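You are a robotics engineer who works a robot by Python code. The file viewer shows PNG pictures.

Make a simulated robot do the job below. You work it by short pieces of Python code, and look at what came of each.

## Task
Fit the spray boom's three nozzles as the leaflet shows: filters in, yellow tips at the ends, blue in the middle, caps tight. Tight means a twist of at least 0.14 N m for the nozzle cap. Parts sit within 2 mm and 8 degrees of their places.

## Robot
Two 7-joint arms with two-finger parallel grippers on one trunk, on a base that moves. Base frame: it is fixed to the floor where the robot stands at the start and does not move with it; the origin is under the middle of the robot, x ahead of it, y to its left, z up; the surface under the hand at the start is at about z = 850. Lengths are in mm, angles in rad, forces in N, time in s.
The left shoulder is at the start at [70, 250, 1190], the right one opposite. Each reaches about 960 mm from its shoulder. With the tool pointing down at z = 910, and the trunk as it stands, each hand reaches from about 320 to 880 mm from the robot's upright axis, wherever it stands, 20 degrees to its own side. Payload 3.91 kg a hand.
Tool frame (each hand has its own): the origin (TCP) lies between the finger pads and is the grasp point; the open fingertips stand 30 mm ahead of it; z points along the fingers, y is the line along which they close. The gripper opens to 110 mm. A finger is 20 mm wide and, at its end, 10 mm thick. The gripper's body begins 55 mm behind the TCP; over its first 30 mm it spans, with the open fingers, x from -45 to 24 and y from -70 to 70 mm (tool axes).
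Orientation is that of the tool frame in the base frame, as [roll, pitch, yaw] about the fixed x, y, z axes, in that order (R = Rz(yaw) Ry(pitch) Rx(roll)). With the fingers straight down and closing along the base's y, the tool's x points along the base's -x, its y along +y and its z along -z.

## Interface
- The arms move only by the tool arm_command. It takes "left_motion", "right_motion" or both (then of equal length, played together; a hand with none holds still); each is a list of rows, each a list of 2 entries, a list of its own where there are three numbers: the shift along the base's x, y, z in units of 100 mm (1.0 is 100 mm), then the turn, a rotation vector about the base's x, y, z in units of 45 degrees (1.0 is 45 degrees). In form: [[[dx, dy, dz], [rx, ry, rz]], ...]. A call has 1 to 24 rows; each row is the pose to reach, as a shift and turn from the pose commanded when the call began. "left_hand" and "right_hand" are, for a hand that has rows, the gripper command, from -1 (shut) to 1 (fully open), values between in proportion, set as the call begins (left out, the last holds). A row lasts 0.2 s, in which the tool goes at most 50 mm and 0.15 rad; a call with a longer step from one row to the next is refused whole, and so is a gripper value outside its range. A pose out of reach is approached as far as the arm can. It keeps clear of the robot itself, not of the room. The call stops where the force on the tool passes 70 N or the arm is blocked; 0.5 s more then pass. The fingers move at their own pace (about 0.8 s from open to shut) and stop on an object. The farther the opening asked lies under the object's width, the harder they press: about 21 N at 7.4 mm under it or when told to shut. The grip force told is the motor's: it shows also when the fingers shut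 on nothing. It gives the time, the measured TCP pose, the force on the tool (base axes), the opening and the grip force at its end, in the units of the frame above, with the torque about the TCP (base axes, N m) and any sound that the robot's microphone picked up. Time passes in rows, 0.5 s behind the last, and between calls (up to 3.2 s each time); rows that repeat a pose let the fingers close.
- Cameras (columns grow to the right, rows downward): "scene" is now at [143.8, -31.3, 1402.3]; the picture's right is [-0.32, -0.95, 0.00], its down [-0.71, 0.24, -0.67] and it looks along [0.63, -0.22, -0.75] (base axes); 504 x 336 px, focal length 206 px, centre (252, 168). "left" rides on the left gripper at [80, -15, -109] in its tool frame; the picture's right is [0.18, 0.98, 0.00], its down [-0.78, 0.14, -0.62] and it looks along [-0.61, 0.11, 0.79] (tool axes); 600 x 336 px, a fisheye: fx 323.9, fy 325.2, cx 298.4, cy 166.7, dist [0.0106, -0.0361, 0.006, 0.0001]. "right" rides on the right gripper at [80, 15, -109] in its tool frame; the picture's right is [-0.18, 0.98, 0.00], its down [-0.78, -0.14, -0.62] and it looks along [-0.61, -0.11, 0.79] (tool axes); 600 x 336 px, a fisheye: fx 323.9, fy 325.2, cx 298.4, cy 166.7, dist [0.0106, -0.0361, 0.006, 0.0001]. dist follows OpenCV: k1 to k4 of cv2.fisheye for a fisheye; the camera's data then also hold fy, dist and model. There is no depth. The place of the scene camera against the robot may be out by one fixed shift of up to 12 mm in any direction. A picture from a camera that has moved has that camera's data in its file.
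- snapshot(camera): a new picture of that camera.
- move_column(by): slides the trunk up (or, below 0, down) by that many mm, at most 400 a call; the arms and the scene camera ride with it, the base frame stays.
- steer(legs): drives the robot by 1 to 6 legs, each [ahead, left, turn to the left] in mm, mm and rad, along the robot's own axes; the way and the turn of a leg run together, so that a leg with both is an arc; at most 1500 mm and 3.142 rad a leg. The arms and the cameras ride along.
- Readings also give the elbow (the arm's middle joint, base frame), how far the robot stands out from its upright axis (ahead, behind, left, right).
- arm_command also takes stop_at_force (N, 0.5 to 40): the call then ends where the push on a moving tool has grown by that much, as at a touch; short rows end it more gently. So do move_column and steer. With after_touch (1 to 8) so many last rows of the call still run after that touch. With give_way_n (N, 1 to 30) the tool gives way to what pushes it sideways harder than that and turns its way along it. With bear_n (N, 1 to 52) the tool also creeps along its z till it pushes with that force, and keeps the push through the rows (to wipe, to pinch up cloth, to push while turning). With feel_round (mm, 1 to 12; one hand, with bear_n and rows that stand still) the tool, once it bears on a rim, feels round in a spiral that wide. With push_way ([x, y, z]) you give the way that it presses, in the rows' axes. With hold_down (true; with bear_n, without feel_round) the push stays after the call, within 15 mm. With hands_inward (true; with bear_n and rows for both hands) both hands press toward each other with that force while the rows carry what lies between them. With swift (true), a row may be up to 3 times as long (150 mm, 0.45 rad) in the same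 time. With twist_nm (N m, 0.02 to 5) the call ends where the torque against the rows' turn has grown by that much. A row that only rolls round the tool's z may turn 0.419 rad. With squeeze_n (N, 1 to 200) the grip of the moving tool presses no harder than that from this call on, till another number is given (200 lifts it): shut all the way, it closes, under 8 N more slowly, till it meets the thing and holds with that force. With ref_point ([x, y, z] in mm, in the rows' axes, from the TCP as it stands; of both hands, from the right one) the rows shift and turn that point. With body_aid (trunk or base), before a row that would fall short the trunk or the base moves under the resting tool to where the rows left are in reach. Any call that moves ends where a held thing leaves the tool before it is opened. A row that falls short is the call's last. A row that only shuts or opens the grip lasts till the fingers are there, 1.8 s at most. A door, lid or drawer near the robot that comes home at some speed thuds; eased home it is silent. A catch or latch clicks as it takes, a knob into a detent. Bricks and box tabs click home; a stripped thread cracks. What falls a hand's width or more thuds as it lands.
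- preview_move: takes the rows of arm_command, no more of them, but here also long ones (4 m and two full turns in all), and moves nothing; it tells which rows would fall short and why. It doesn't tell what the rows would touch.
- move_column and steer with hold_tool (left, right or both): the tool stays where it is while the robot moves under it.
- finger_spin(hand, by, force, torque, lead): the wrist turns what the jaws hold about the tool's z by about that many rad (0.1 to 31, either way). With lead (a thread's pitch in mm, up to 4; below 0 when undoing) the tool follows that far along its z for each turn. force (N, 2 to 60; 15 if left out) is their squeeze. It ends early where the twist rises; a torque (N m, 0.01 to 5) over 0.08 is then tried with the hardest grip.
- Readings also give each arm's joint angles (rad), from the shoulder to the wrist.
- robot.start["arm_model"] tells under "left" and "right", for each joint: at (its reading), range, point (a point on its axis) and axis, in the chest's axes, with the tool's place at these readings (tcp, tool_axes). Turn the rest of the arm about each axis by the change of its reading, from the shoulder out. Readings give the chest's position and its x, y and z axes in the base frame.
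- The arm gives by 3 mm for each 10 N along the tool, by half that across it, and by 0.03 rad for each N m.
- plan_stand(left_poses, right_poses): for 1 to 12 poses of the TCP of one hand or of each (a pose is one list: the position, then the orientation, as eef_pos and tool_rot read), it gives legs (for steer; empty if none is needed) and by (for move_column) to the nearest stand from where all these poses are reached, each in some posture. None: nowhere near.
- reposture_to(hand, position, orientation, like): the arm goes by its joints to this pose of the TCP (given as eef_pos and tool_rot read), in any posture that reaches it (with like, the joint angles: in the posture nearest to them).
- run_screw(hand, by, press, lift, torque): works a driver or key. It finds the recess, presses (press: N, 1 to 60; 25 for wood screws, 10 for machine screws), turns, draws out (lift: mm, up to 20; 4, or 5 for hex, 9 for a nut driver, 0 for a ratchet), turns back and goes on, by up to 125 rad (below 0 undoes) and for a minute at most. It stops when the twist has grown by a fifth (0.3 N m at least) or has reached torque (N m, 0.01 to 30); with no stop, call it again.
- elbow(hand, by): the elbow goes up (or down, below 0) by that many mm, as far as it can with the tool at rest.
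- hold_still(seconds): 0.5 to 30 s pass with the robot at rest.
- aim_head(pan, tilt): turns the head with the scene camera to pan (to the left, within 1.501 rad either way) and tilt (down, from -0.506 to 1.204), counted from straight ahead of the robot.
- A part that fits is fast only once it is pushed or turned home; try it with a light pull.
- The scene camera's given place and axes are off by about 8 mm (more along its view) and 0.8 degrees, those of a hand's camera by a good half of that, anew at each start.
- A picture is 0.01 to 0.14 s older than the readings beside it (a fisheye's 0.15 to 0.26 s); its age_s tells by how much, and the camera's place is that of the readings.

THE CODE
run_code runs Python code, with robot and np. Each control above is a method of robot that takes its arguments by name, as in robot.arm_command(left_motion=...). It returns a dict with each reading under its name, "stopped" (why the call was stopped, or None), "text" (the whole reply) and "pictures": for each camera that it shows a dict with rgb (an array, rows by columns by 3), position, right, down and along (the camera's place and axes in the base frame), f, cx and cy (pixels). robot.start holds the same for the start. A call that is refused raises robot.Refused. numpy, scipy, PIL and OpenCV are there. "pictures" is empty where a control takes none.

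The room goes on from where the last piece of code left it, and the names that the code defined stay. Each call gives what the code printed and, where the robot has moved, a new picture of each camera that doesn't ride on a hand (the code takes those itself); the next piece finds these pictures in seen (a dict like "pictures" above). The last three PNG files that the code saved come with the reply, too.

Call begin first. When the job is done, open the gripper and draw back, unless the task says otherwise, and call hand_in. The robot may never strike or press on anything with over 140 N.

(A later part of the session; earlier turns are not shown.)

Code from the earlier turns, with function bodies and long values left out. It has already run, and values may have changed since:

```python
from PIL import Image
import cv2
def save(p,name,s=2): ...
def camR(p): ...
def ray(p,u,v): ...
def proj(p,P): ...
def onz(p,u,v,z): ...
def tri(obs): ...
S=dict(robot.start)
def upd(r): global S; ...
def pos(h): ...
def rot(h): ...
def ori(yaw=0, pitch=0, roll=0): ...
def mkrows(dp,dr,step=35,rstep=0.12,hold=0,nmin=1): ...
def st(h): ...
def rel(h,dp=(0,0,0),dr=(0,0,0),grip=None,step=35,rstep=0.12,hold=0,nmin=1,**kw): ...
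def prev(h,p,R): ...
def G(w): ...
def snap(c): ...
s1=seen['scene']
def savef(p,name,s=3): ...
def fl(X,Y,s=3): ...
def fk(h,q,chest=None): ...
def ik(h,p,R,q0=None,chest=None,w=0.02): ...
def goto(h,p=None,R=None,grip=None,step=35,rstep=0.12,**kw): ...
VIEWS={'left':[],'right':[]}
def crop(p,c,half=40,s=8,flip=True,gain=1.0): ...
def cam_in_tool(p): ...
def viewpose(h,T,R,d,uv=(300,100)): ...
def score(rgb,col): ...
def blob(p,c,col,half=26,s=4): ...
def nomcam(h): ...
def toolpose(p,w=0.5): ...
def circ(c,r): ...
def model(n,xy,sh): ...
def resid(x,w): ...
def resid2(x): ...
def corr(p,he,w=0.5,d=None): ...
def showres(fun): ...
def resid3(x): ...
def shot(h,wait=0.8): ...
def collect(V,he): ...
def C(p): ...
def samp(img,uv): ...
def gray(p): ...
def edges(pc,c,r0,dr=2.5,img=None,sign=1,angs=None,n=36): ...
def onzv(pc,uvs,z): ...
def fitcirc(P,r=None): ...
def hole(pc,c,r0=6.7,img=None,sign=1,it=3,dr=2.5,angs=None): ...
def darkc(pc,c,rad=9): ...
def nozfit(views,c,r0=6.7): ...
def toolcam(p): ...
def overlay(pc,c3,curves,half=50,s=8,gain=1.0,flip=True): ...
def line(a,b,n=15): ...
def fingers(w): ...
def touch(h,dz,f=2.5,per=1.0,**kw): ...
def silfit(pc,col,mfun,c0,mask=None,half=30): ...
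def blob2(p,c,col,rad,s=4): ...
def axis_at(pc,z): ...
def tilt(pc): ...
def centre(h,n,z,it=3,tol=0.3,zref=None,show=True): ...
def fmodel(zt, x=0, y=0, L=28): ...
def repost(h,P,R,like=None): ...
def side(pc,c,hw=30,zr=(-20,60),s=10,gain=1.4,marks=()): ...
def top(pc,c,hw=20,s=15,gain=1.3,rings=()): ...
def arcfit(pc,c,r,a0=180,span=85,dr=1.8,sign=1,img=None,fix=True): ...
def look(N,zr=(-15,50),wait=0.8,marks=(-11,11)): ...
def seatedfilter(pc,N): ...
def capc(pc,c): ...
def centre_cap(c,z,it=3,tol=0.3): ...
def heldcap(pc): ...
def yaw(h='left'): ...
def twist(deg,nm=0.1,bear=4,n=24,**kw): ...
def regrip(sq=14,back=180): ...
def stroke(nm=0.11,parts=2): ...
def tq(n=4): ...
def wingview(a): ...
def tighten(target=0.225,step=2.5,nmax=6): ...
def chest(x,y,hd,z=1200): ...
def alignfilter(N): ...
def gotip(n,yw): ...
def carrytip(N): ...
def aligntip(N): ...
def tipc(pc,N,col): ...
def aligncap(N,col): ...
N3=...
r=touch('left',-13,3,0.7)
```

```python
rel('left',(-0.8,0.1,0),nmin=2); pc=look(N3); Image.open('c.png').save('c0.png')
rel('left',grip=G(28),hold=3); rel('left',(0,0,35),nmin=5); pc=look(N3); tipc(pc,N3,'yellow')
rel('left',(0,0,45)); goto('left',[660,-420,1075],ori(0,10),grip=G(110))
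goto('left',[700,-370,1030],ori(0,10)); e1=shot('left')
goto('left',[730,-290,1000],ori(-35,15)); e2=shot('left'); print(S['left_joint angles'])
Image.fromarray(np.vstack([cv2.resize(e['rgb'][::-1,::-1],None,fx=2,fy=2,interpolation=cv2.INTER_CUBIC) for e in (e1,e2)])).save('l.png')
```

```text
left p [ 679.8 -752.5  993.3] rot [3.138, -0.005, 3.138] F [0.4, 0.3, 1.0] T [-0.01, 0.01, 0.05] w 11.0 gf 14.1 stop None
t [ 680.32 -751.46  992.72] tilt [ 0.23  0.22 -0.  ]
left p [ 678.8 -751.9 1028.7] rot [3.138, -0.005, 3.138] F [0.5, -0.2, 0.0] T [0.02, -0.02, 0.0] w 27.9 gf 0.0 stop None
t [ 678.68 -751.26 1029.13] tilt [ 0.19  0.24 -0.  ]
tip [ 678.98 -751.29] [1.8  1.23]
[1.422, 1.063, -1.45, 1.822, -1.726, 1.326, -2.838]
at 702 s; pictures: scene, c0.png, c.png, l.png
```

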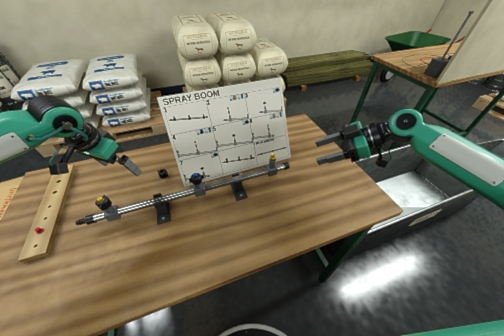

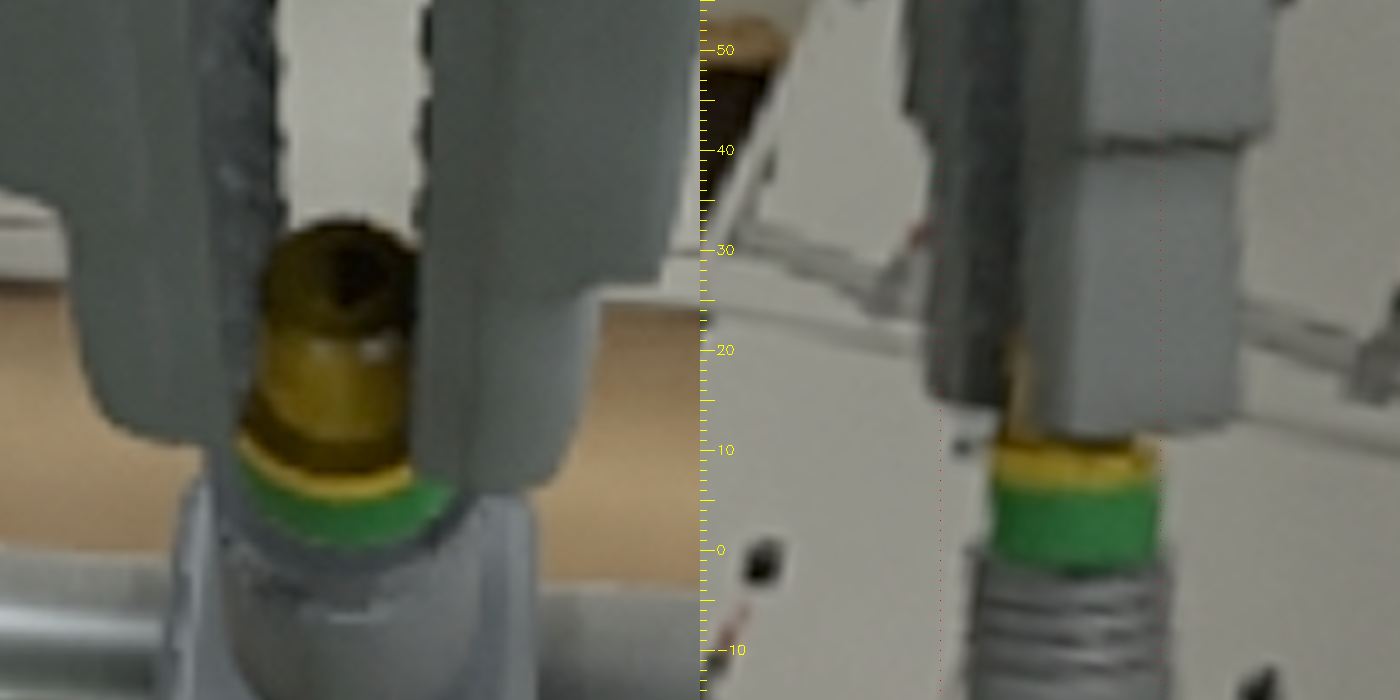

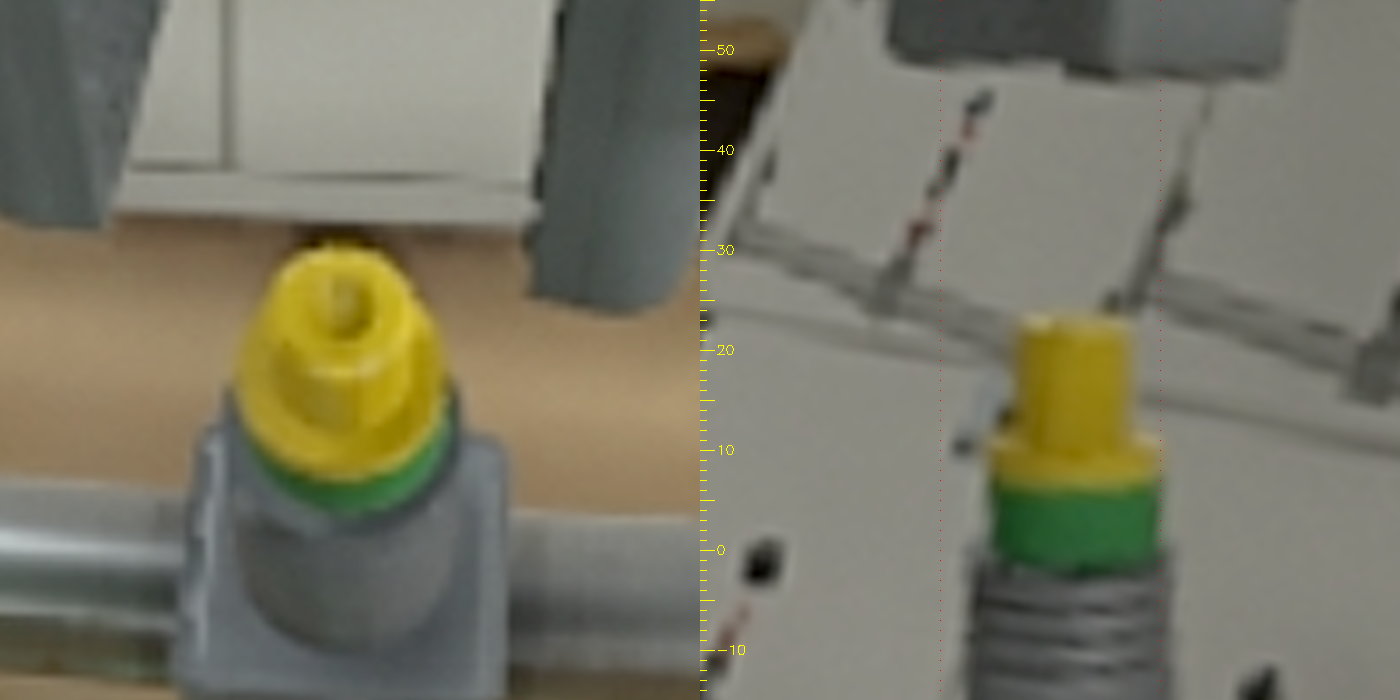

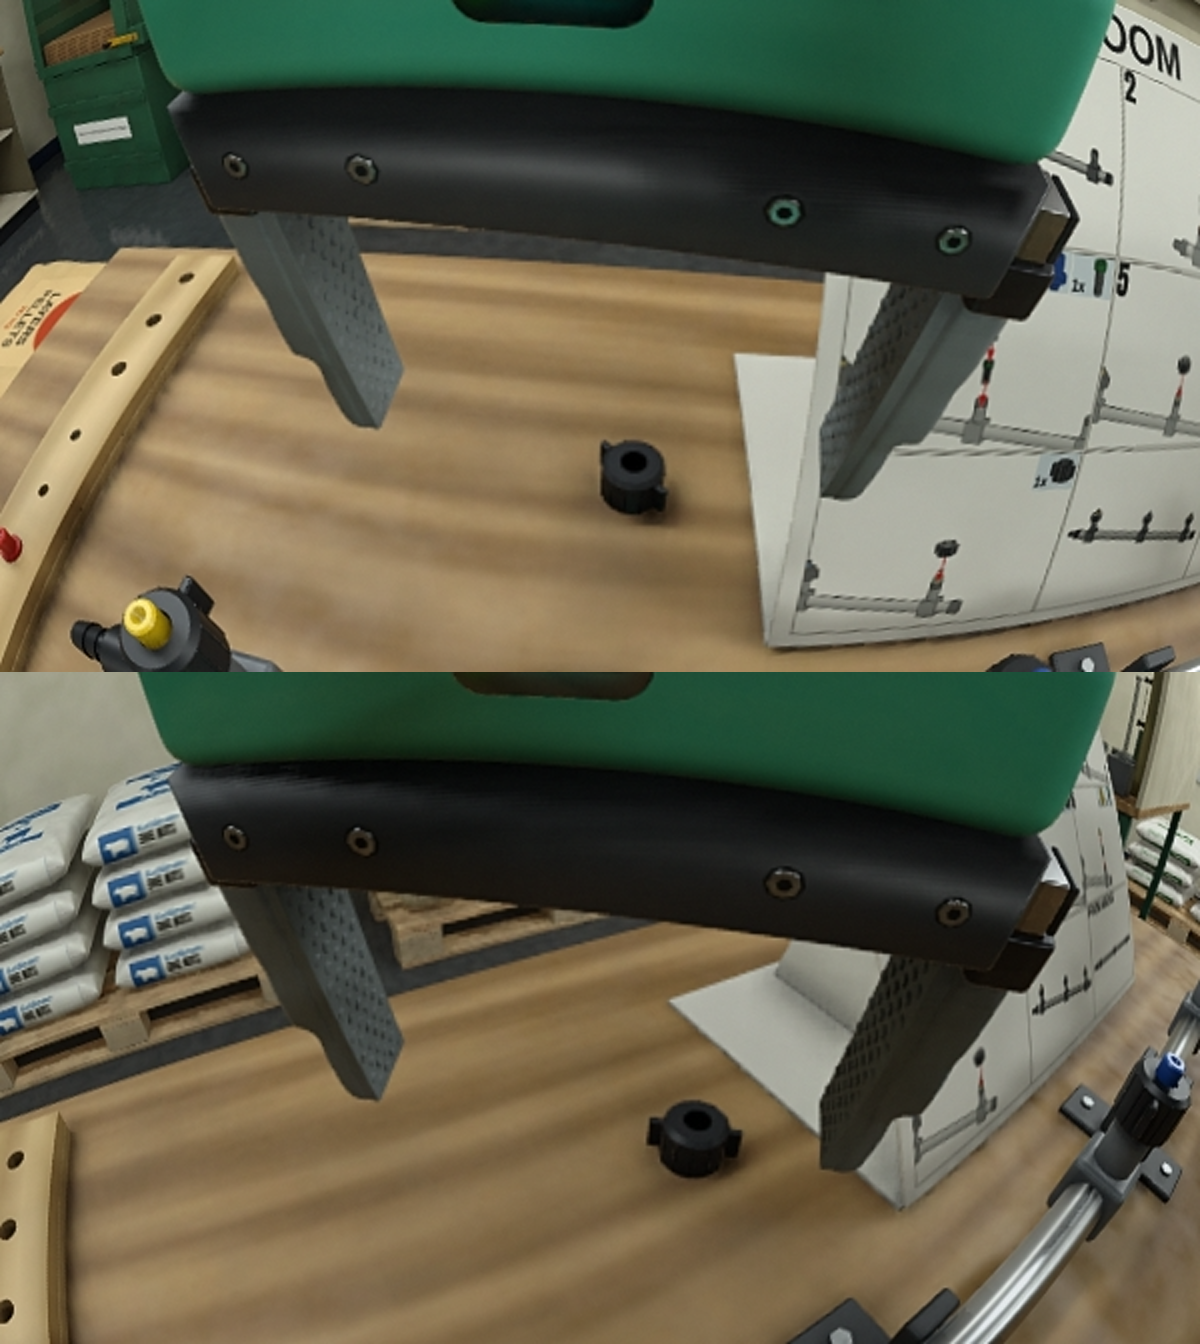

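```python
E1,E2=C(e1),C(e2)
print('bl',tri([(E1,*fl(768,646,2)),(E2,*fl(902,1210-672,2))]))
print('plate',tri([(E1,*fl(735,354,2)),(E2,*fl(669,1001-672,2))]))
c0=tri([(E1,*fl(633,461,2)),(E2,*fl(698,1120-672,2))])[0]; print(c0)
CC,r_,res=capc(E1,(*c0[:2],874.2)); print(CC,capc(E2,CC))
# leaflet's top left corner from scene views
sc=snap('scene'); save(sc,'s.png',3)
print('tl',tri([(s1,863/3-.5,150/3-.5),(sc,162.5,94)]))
print('bl',tri([(s1,897/3-.5,388/3-.5),(sc,184,191)]))
Image.fromarray(np.hstack([top(E1,(*CC[:2],869.5),35,10,1.8,rings=(21.6,)),top(E2,(*CC[:2],869.5),35,10,1.8,rings=(21.6,))])).save('c.png')
```

```text
bl (array([ 720.14, -448.56,  851.82]), [array([-0. ,  0.1]), array([-0. , -0.1])])
plate (array([ 910.91, -425.24,  851.75]), [array([ 0. , -0.1]), array([0. , 0.1])])
[ 797.5  -373.96  874.65]
[ 797.42 -374.43  874.2 ] (array([ 797.6 , -374.02,  874.2 ]), np.float64(6.49734242400799), np.float64(0.09835650628085091))
tl (array([ 904.95, -431.54, 1117.8 ]), [array([-0. , -0.1]), array([0. , 0.1])])
bl (array([ 714.94, -433.19,  869.81]), [array([1.3, 3. ]), array([-1.4, -3.6])])
at 702 s; pictures: s.png, c.png
```

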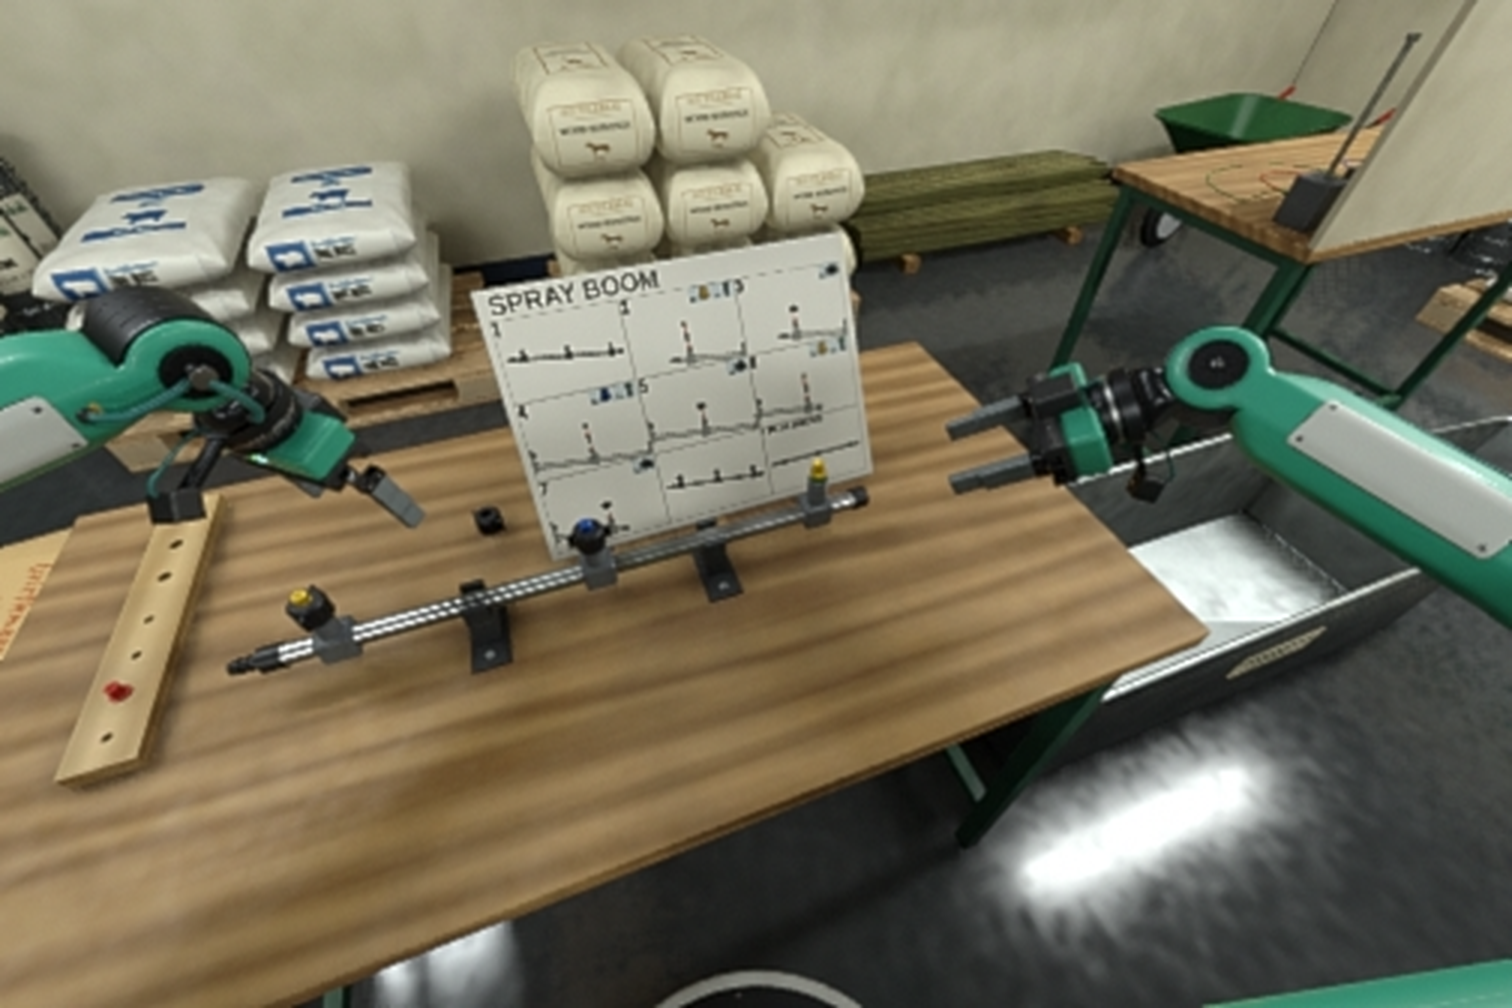

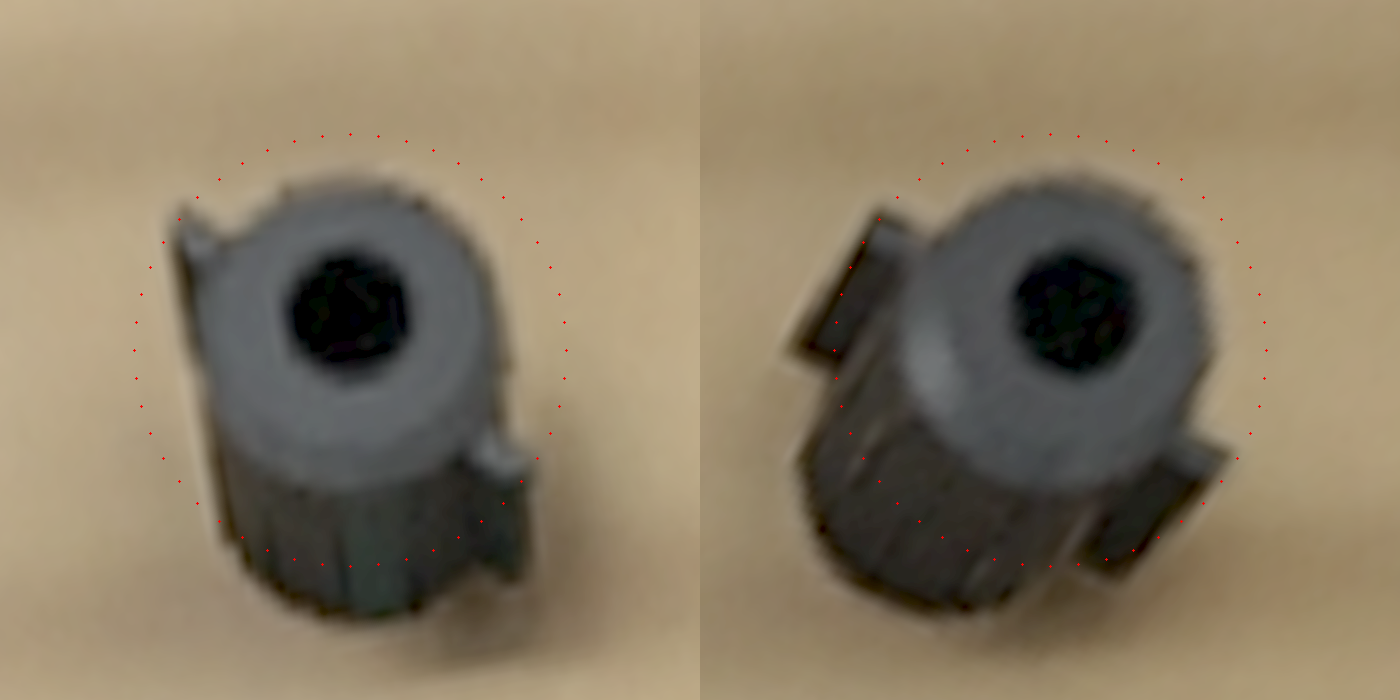

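```python
ed=np.linspace([720,-448.5,852],[900,-427,1120],30); dirv=np.array([0.12,-0.993,0])
LEAF=np.vstack([ed+dirv*s for s in (0,10,20,40,60,90,130)]+[np.linspace([900,-427,1120],[911,-440,852],20)])
BOX=[((-50,-80,-130),(30,80,-52)),((-52,-52,-200),(52,52,-130)),((-65,-65,-260),(65,65,-160)),((30,-45,-150),(118,15,-80)),((-12,-48,-55),(12,48,30))]
def clear(P,R,pts=LEAF):
    L=R.inv().apply(pts-P); return [round(float(np.linalg.norm(np.maximum(0,np.maximum(np.array(lo)-L,L-np.array(hi))),axis=1).min()),0) for lo,hi in BOX]
for y,pi in [(234,0),(270,0),(250,25),(260,25),(260,30),(245,30)]:
    R=ori(y,pi); P=np.array([*CC[:2],866])-24*R.apply([0,0,1]); qq,e1_,e2_=ik('left',P,R,np.array([1.4,.7,-1.5,1.5,-1.7,1.4,2.4])); print(y,pi,P,clear(P,R),qq,round(e1_,1))
```

```text
234 0 [ 797.42 -374.43  890.  ] [0.0, 12.0, 13.0, 76.0, 46.0] [ 1.36  0.63 -1.57  1.3  -1.7   1.41  1.77] 0.0
270 0 [ 797.42 -374.43  890.  ] [11.0, 7.0, 0.0, 92.0, 55.0] [ 1.35  0.63 -1.55  1.3  -1.72  1.42  2.4 ] 0.0
250 25 [ 800.89 -364.9   887.75] [44.0, 60.0, 53.0, 133.0, 75.0] [ 1.21  0.68 -1.33  1.16 -1.4   1.37  1.76] 0.0
260 25 [ 799.19 -364.44  887.75] [47.0, 69.0, 64.0, 136.0, 69.0] [ 1.2   0.73 -1.34  1.24 -1.42  1.28  1.95] 0.0
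260 30 [ 799.51 -362.61  886.78] [52.0, 83.0, 81.0, 144.0, 69.0] [ 1.17  0.73 -1.29  1.21 -1.35  1.28  1.89] 0.0
245 30 [ 802.5  -363.55  886.78] [45.0, 69.0, 63.0, 139.0, 77.0] [ 1.19  0.66 -1.28  1.08 -1.33  1.43  1.61] 0.0
at 702 s; pictures: none, as the robot has not moved
```

```python
goto('left',[740,-200,1070],ori(50,0),grip=G(54)); goto('left',[750,-200,1070],ori(150,0)); goto('left',[770,-220,1050],ori(245,0))
R=ori(245,25); zt=R.apply([0,0,1]); PG=np.array([*CC[:2],866])-24*zt; print(PG,clear(PG,R))
P1=PG+[0,0,30]-40*zt
goto('left',P1+[0,60,40],R); goto('left',P1,R); print(clear(pos('left'),rot('left')),S['left_joint angles'],S['left_elbow'])
pc=C(shot('left')); cc,r_,res=capc(pc,CC); print(cc,r_,res); savef(VIEWS['left'][-1],'l.png',2)
```

```text
[ 801.71 -365.23  887.75] [44.0, 55.0, 47.0, 131.0, 77.0]
[40.0, 67.0, 64.0, 134.0, 70.0] [1.299, 0.712, -1.319, 1.176, -1.358, 1.492, 1.696] [514.5, -92.3, 1137.8]
[ 797.21 -375.12  874.2 ] 6.653310089939107 0.12121633014429234
at 715 s; pictures: scene, l.png
```

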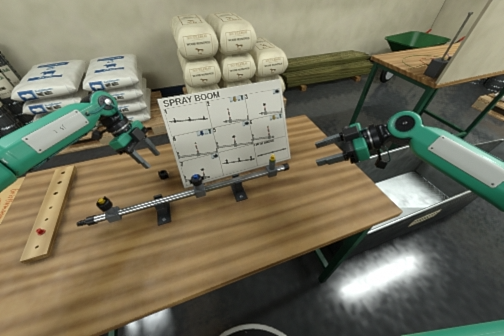

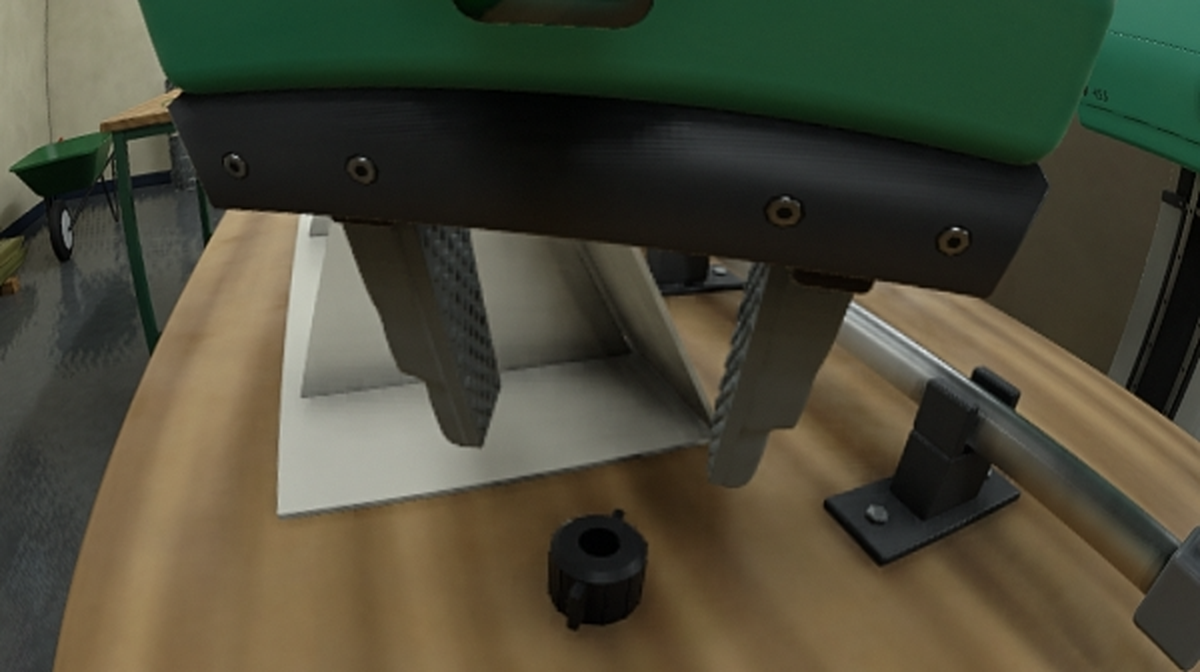

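```python
r=goto('left',PG+[0,0,20],R,step=10,stop_at_force=5); st('left'); assert not r['stopped']
r=goto('left',PG+[0,0,0.5],R,step=5,stop_at_force=5); st('left'); assert not r['stopped']
pc=C(shot('left')); cc,r_,res=capc(pc,CC); loc=pc['R'].inv().apply(np.array([*cc[:2],866])-pc['t']); print(cc,loc)
assert abs(loc[0])<3.5 and abs(loc[1])<3
rel('left',grip=-1,squeeze_n=14,hold=8); st('left'); assert 27<S['left_grip_width']<33
i1=wingview(shot('left',0))
r=rel('left',(0,0,25),nmin=5,stop_at_force=6); assert not r['stopped']
rel('left',(-10,150,0)); st('left'); i2=wingview(shot('left',0))
rel('left',(0,0,-19),nmin=4,stop_at_force=4); r=touch('left',-10,3,0.7); st('left')
i3=wingview(shot('left',0)); Image.fromarray(np.hstack([i1,i2,i3])).save('c.png')
```

```text
left p [ 801.8 -365.7  906.1] rot [-3.141, 0.435, 1.134] F [-0.4, 0.1, -0.1] T [0.01, -0.02, 0.03] w 54.0 gf 0.1 stop None
left p [ 801.6 -365.3  887.5] rot [-3.139, 0.435, 1.134] F [1.2, 0.4, -0.1] T [0.0, 0.0, 0.0] w 54.0 gf 0.0 stop None
[ 796.8  -375.56  874.2 ] [-1.34 -0.02 25.72]
left p [ 800.9 -364.7  888. ] rot [-3.137, 0.441, 1.137] F [0.6, 0.3, 0.0] T [0.05, 0.01, 0.03] w 30.1 gf 12.0 stop None
left p [ 791.3 -214.1  914.6] rot [-3.137, 0.442, 1.135] F [-0.6, 0.0, 0.1] T [0.04, -0.01, 0.04] w 30.1 gf 12.7 stop None
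left p [ 792.9 -215.5  888.7] rot [-3.137, 0.438, 1.136] F [-0.7, -0.3, 0.2] T [-0.01, -0.04, 0.0] w 30.1 gf 12.3 stop stopped in row 13 (left hand): the force on the tool changed by as much as was asked; the commanded pose now lies on the row's line, as far along as the tool got
at 730 s; pictures: scene, c.png
```

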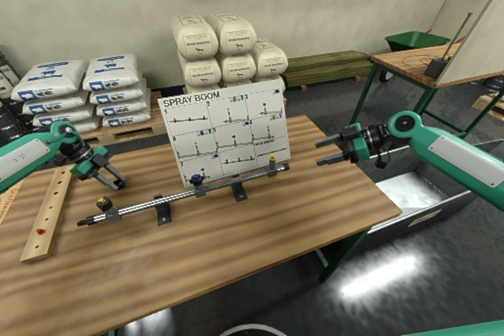

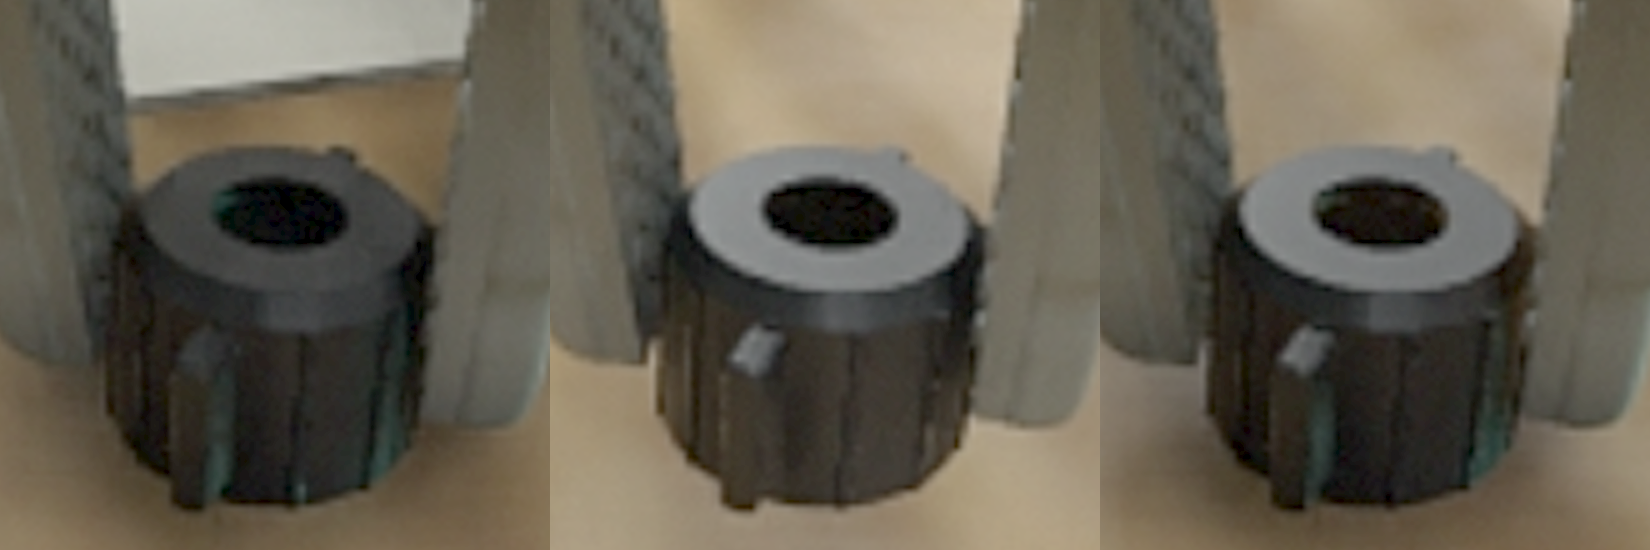

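```python
CD=np.array([*(pos('left')+rot('left').apply([-1.3,0,25.7]))[:2],874.2]); print(CD)
rel('left',grip=G(54),hold=3); rel('left',(0,0,40),nmin=4)
goto('left',[*CD[:2],925],ori(234.4,0)); goto('left',[*CD[:2],912],ori(234.4,0)); print(clear(pos('left'),rot('left')),S['left_joint angles'])
pc,cc=centre_cap(CD,912,2); i1=np.array(Image.open('c.png')); CD=cc
rel('left',(0,0,888.5-pc['t'][2]),nmin=5,stop_at_force=5); st('left')
pc,cc=centre_cap(CD,888.5)
Image.fromarray(np.hstack([i1,np.array(Image.open('c.png'))])).save('c.png')
```

```text
[ 787.71 -226.4   874.2 ]
[123.0, 143.0, 129.0, 226.0, 177.0] [1.288, 0.906, -1.424, 1.388, -1.724, 1.466, 1.564]
cap [ 788.49 -224.38  874.2 ] 6.61 0.15 off [0.19 0.21] z 912.24 tilt [-0.07  0.4  -0.  ]
left p [ 787.6 -225.3  886.9] rot [-3.136, 0.006, 0.943] F [0.1, 0.1, -0.1] T [0.02, 0.04, -0.02] w 54.5 gf 0.0 stop None
cap [ 788.28 -224.62  874.2 ] 6.59 0.1 off [0.08 0.32] z 887.67 tilt [ 0.    0.45 -0.  ]
cap [ 788.23 -224.53  874.2 ] 6.59 0.1 off [0.03 0.31] z 887.62 tilt [ 0.    0.45 -0.  ]
cap [ 788.01 -225.48  874.2 ] 6.64 0.1 off [-0.37 -1.13] z 890.03 tilt [-0.07  0.47 -0.  ]
at 740 s; pictures: scene, c.png
```

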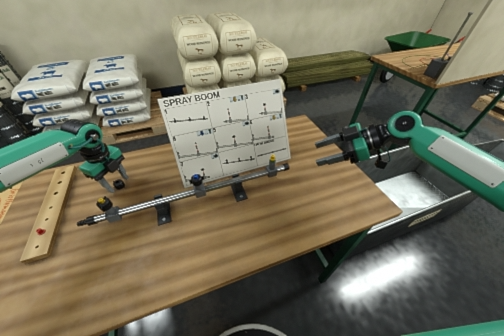

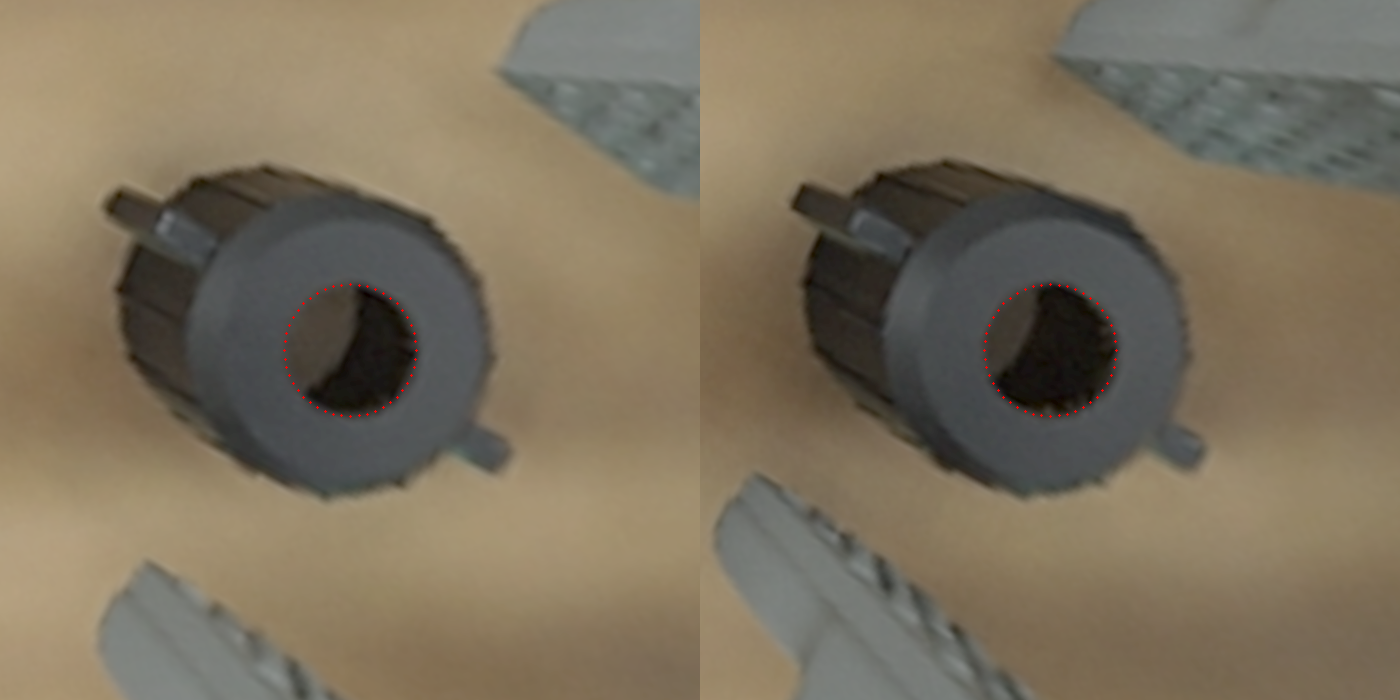

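```python
rel('left',(-0.4,-0.7,-0.8),dr=np.radians([0,-0.4,0]),nmin=2)
pc,cc=centre_cap(CD,888.5,1)
rel('left',grip=-1,squeeze_n=14,hold=8); a=shot('left'); st('left'); pc=C(a); ZC=pc['t'][2]-CD[2]; loc=heldcap(pc)
assert 27<S['left_grip_width']<32
rel('left',(0,0,20),nmin=5,stop_at_force=6); rel('left',(0,0,165)); goto('left',[640,-300,1075],ori(180,0)); goto('left',[640,-550,1075],ori(180,0))
goto('left',[*N3[:2],1065],ori(180,0)); goto('left',[*N3[:2],1042],ori(180,0))
pc=aligncap(N3,'yellow')
```

```text
cap [ 788.17 -225.03  874.2 ] 6.61 0.13 off [ 0.1 -0. ] z 889.66 tilt [-0.16 -0.02  0.  ]
left p [ 788.4 -226.3  888.9] rot [-3.141, -0.005, 0.946] F [0.2, -1.1, 0.4] T [0.01, -0.02, 0.0] w 29.3 gf 13.0 stop None
held cap (tool) [-0.11  0.17 14.88] 6.62 0.11
left p [ 680.5 -752.  1040.9] rot [3.141, 0.001, 0.0] F [1.0, -1.1, 0.1] T [-0.02, -0.01, 0.01] w 29.3 gf 13.4 stop None
t [ 681.18 -751.94 1040.54] tilt [ 0.02  0.06 -0.  ]
flange [ 679.2 -751.9  957.4] 0.09 axis [ 681.09 -751.91  958.  ] d [-1.89  0.01]
at 756 s; pictures: scene, c.png, c0.png
```

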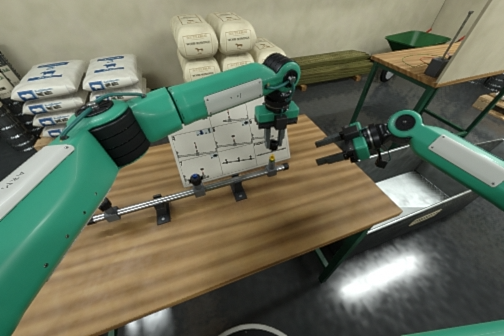

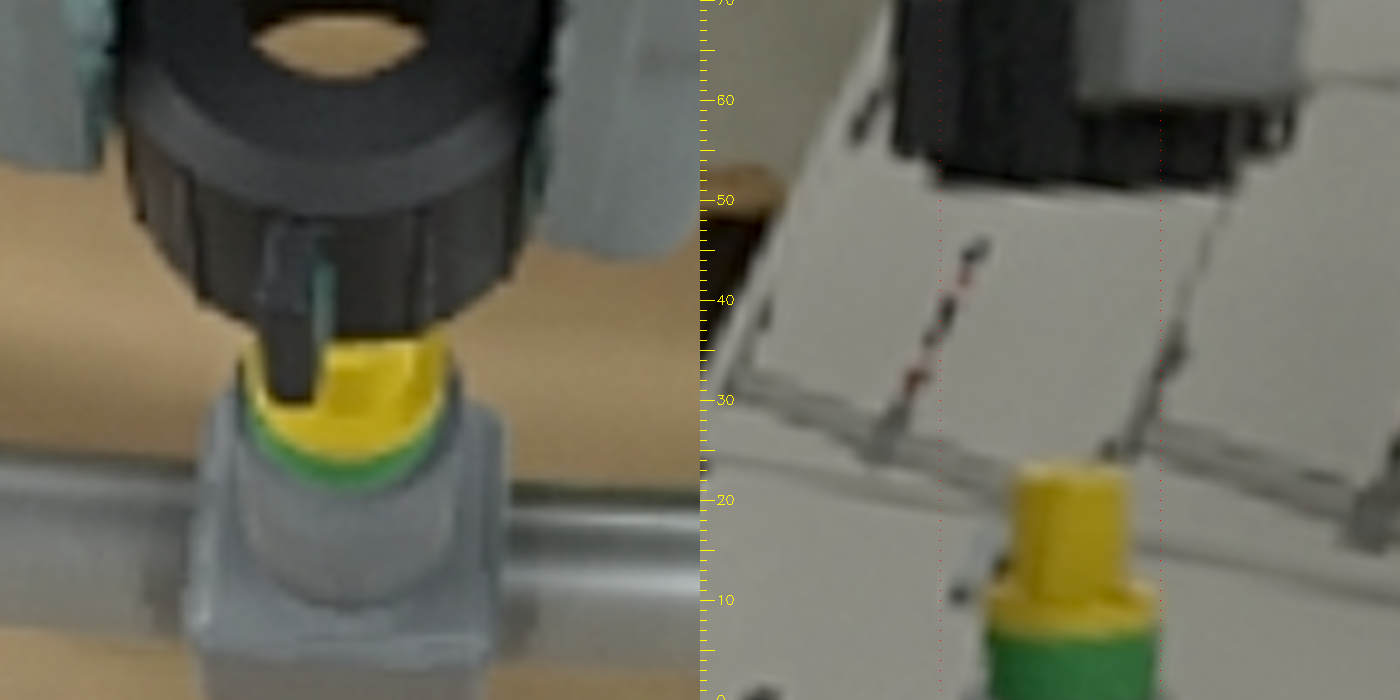

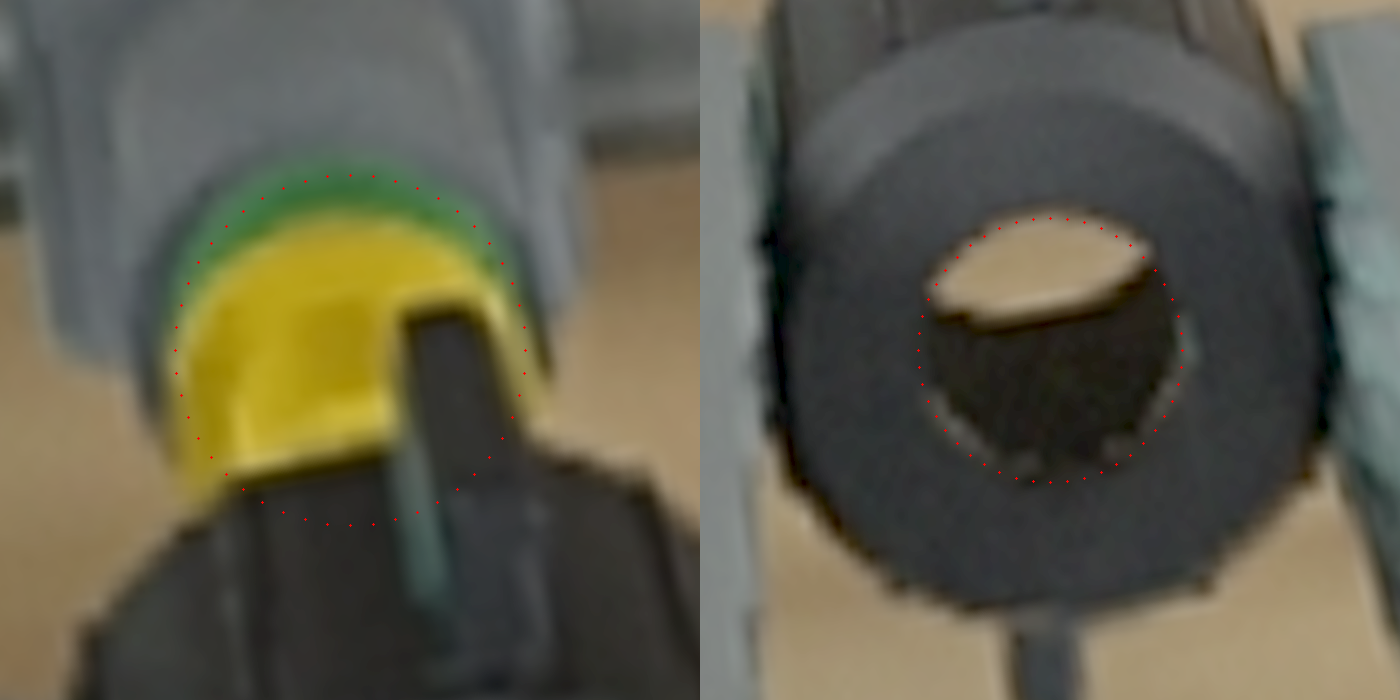

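```python
rel('left',(-1.5,0,-26),nmin=6,stop_at_force=3.5); pc=look(N3,marks=(-13.4,17.1)); Image.open('c.png').save('c0.png')
r=rel('left',(0,0,-15),nmin=8,stop_at_force=3.5); st('left')
if not r['stopped']: r=rel('left',(0,0,-8.5),nmin=12,stop_at_force=3.5)
pc=look(N3,marks=(-13.4,17.1))
```

```text
left p [ 679.7 -752.4 1014.2] rot [3.141, 0.001, 0.0] F [-0.7, 0.5, 0.2] T [0.02, -0.01, -0.01] w 29.3 gf 12.8 stop None
t [ 680.33 -752.15 1014.36] tilt [-0.06  0.06  0.  ]
left p [ 679.2 -751.4  998.8] rot [3.141, 0.002, 0.0] F [-0.3, -0.1, -0.1] T [-0.02, 0.02, 0.02] w 29.3 gf 13.1 stop None
left p [ 680.6 -751.2  991.6] rot [3.141, 0.002, 0.0] F [0.3, -0.2, -0.4] T [0.02, 0.01, -0.04] w 29.3 gf 12.9 stop None
t [ 680.84 -751.94  991.57] tilt [-0.06  0.07  0.  ]
at 763 s; pictures: scene, c0.png, c.png
```

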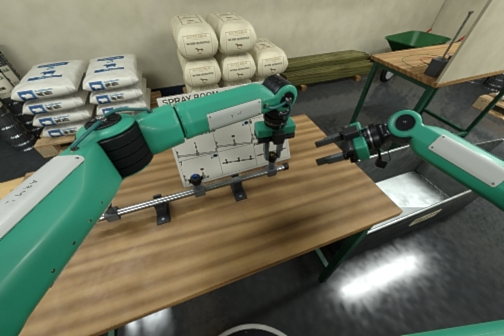

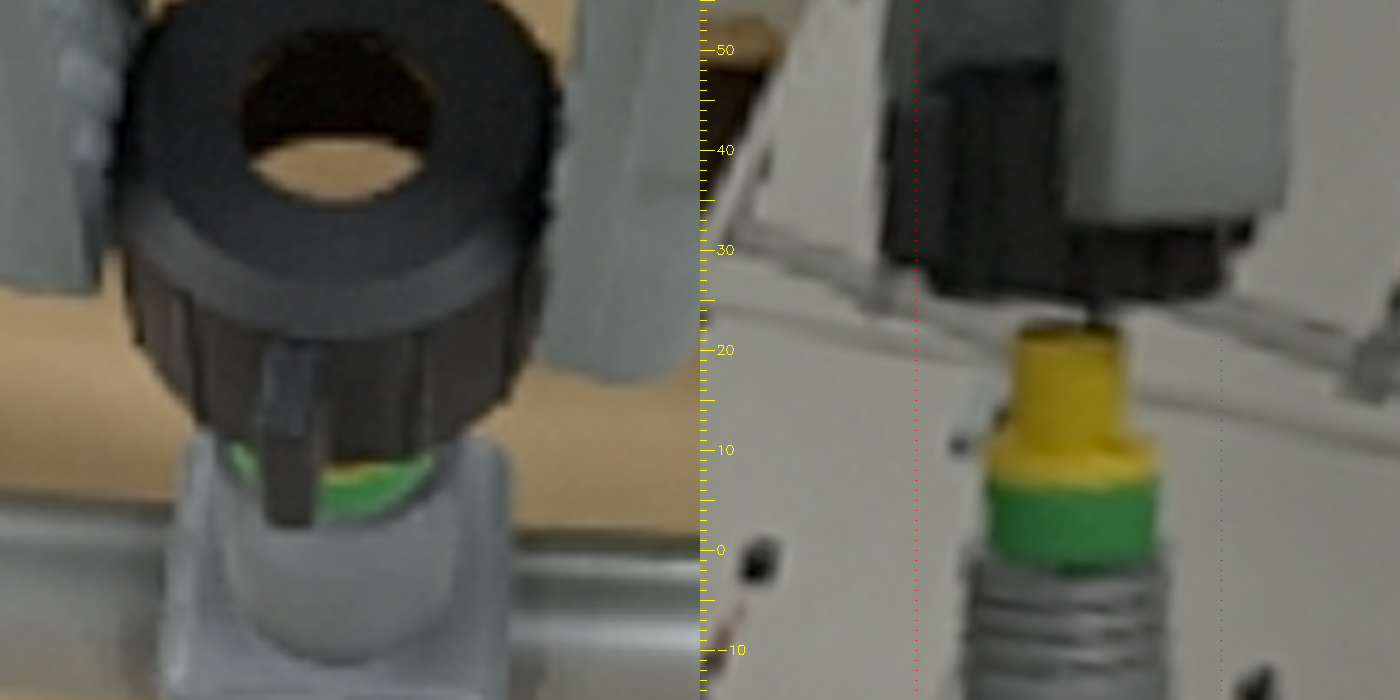

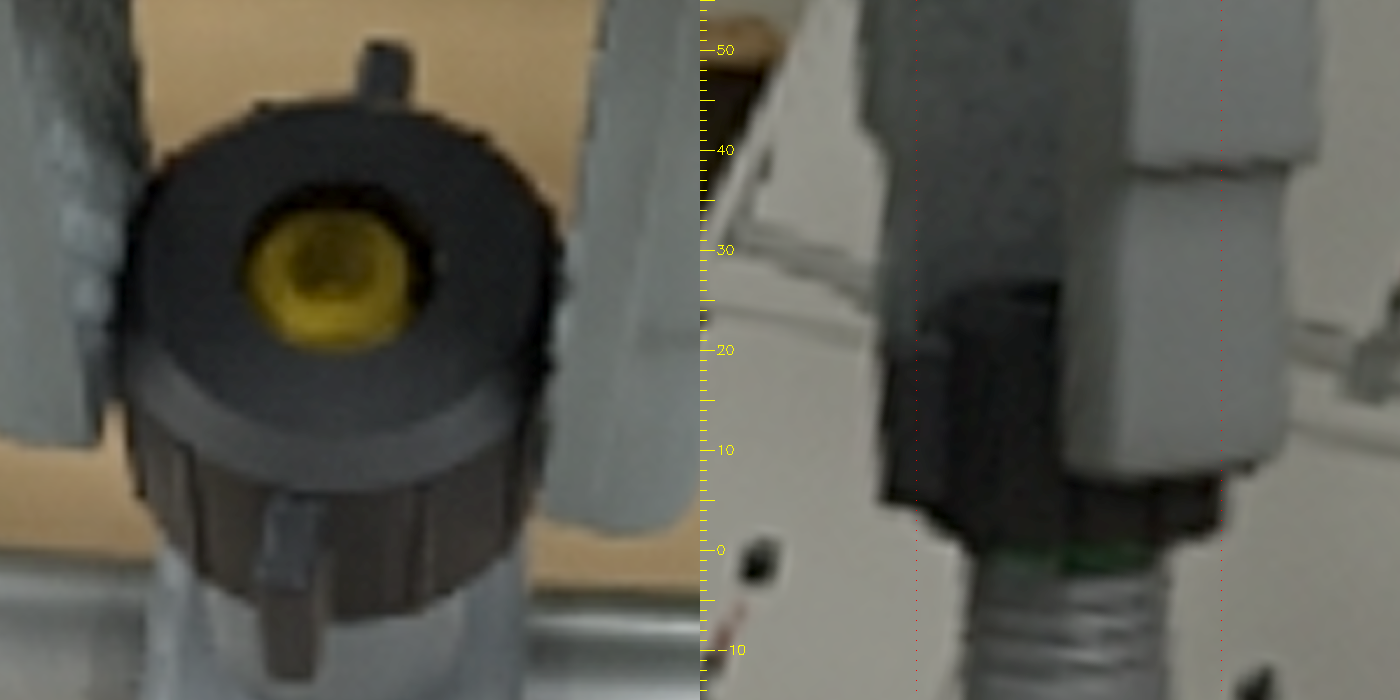

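```python
rel('left',(-0.2,-0.3,0),dr=(0,0,np.radians(-87)),rstep=0.12); pc=look(N3,marks=(-13.4,17.1)); Image.open('c.png').save('c0.png')
r=touch('left',-10,4,0.5); st('left'); pc=look(N3,marks=(-13.4,17.1))
```

```text
left p [ 680.5 -751.3  990.2] rot [3.137, 0.002, -1.515] F [0.7, 0.5, 0.8] T [-0.01, 0.01, -0.02] w 29.3 gf 13.2 stop None
t [ 680.98 -751.39  990.73] tilt [0.13 0.19 0.  ]
left p [ 679.1 -752.1  987. ] rot [3.137, 0.002, -1.515] F [-0.8, -0.1, -0.2] T [0.0, 0.03, -0.01] w 29.3 gf 12.7 stop stopped in row 11 (left hand): the force on the tool changed by as much as was asked; the commanded pose now lies on the row's line, as far along as the tool got
left p [ 679.2 -752.1  987. ] rot [3.136, 0.002, -1.515] F [-3.1, 1.3, 0.0] T [-0.01, 0.04, 0.02] w 29.3 gf 13.0 stop None
t [ 679.51 -752.07  986.17] tilt [0.11 0.27 0.  ]
at 771 s; pictures: scene, c0.png, c.png
```

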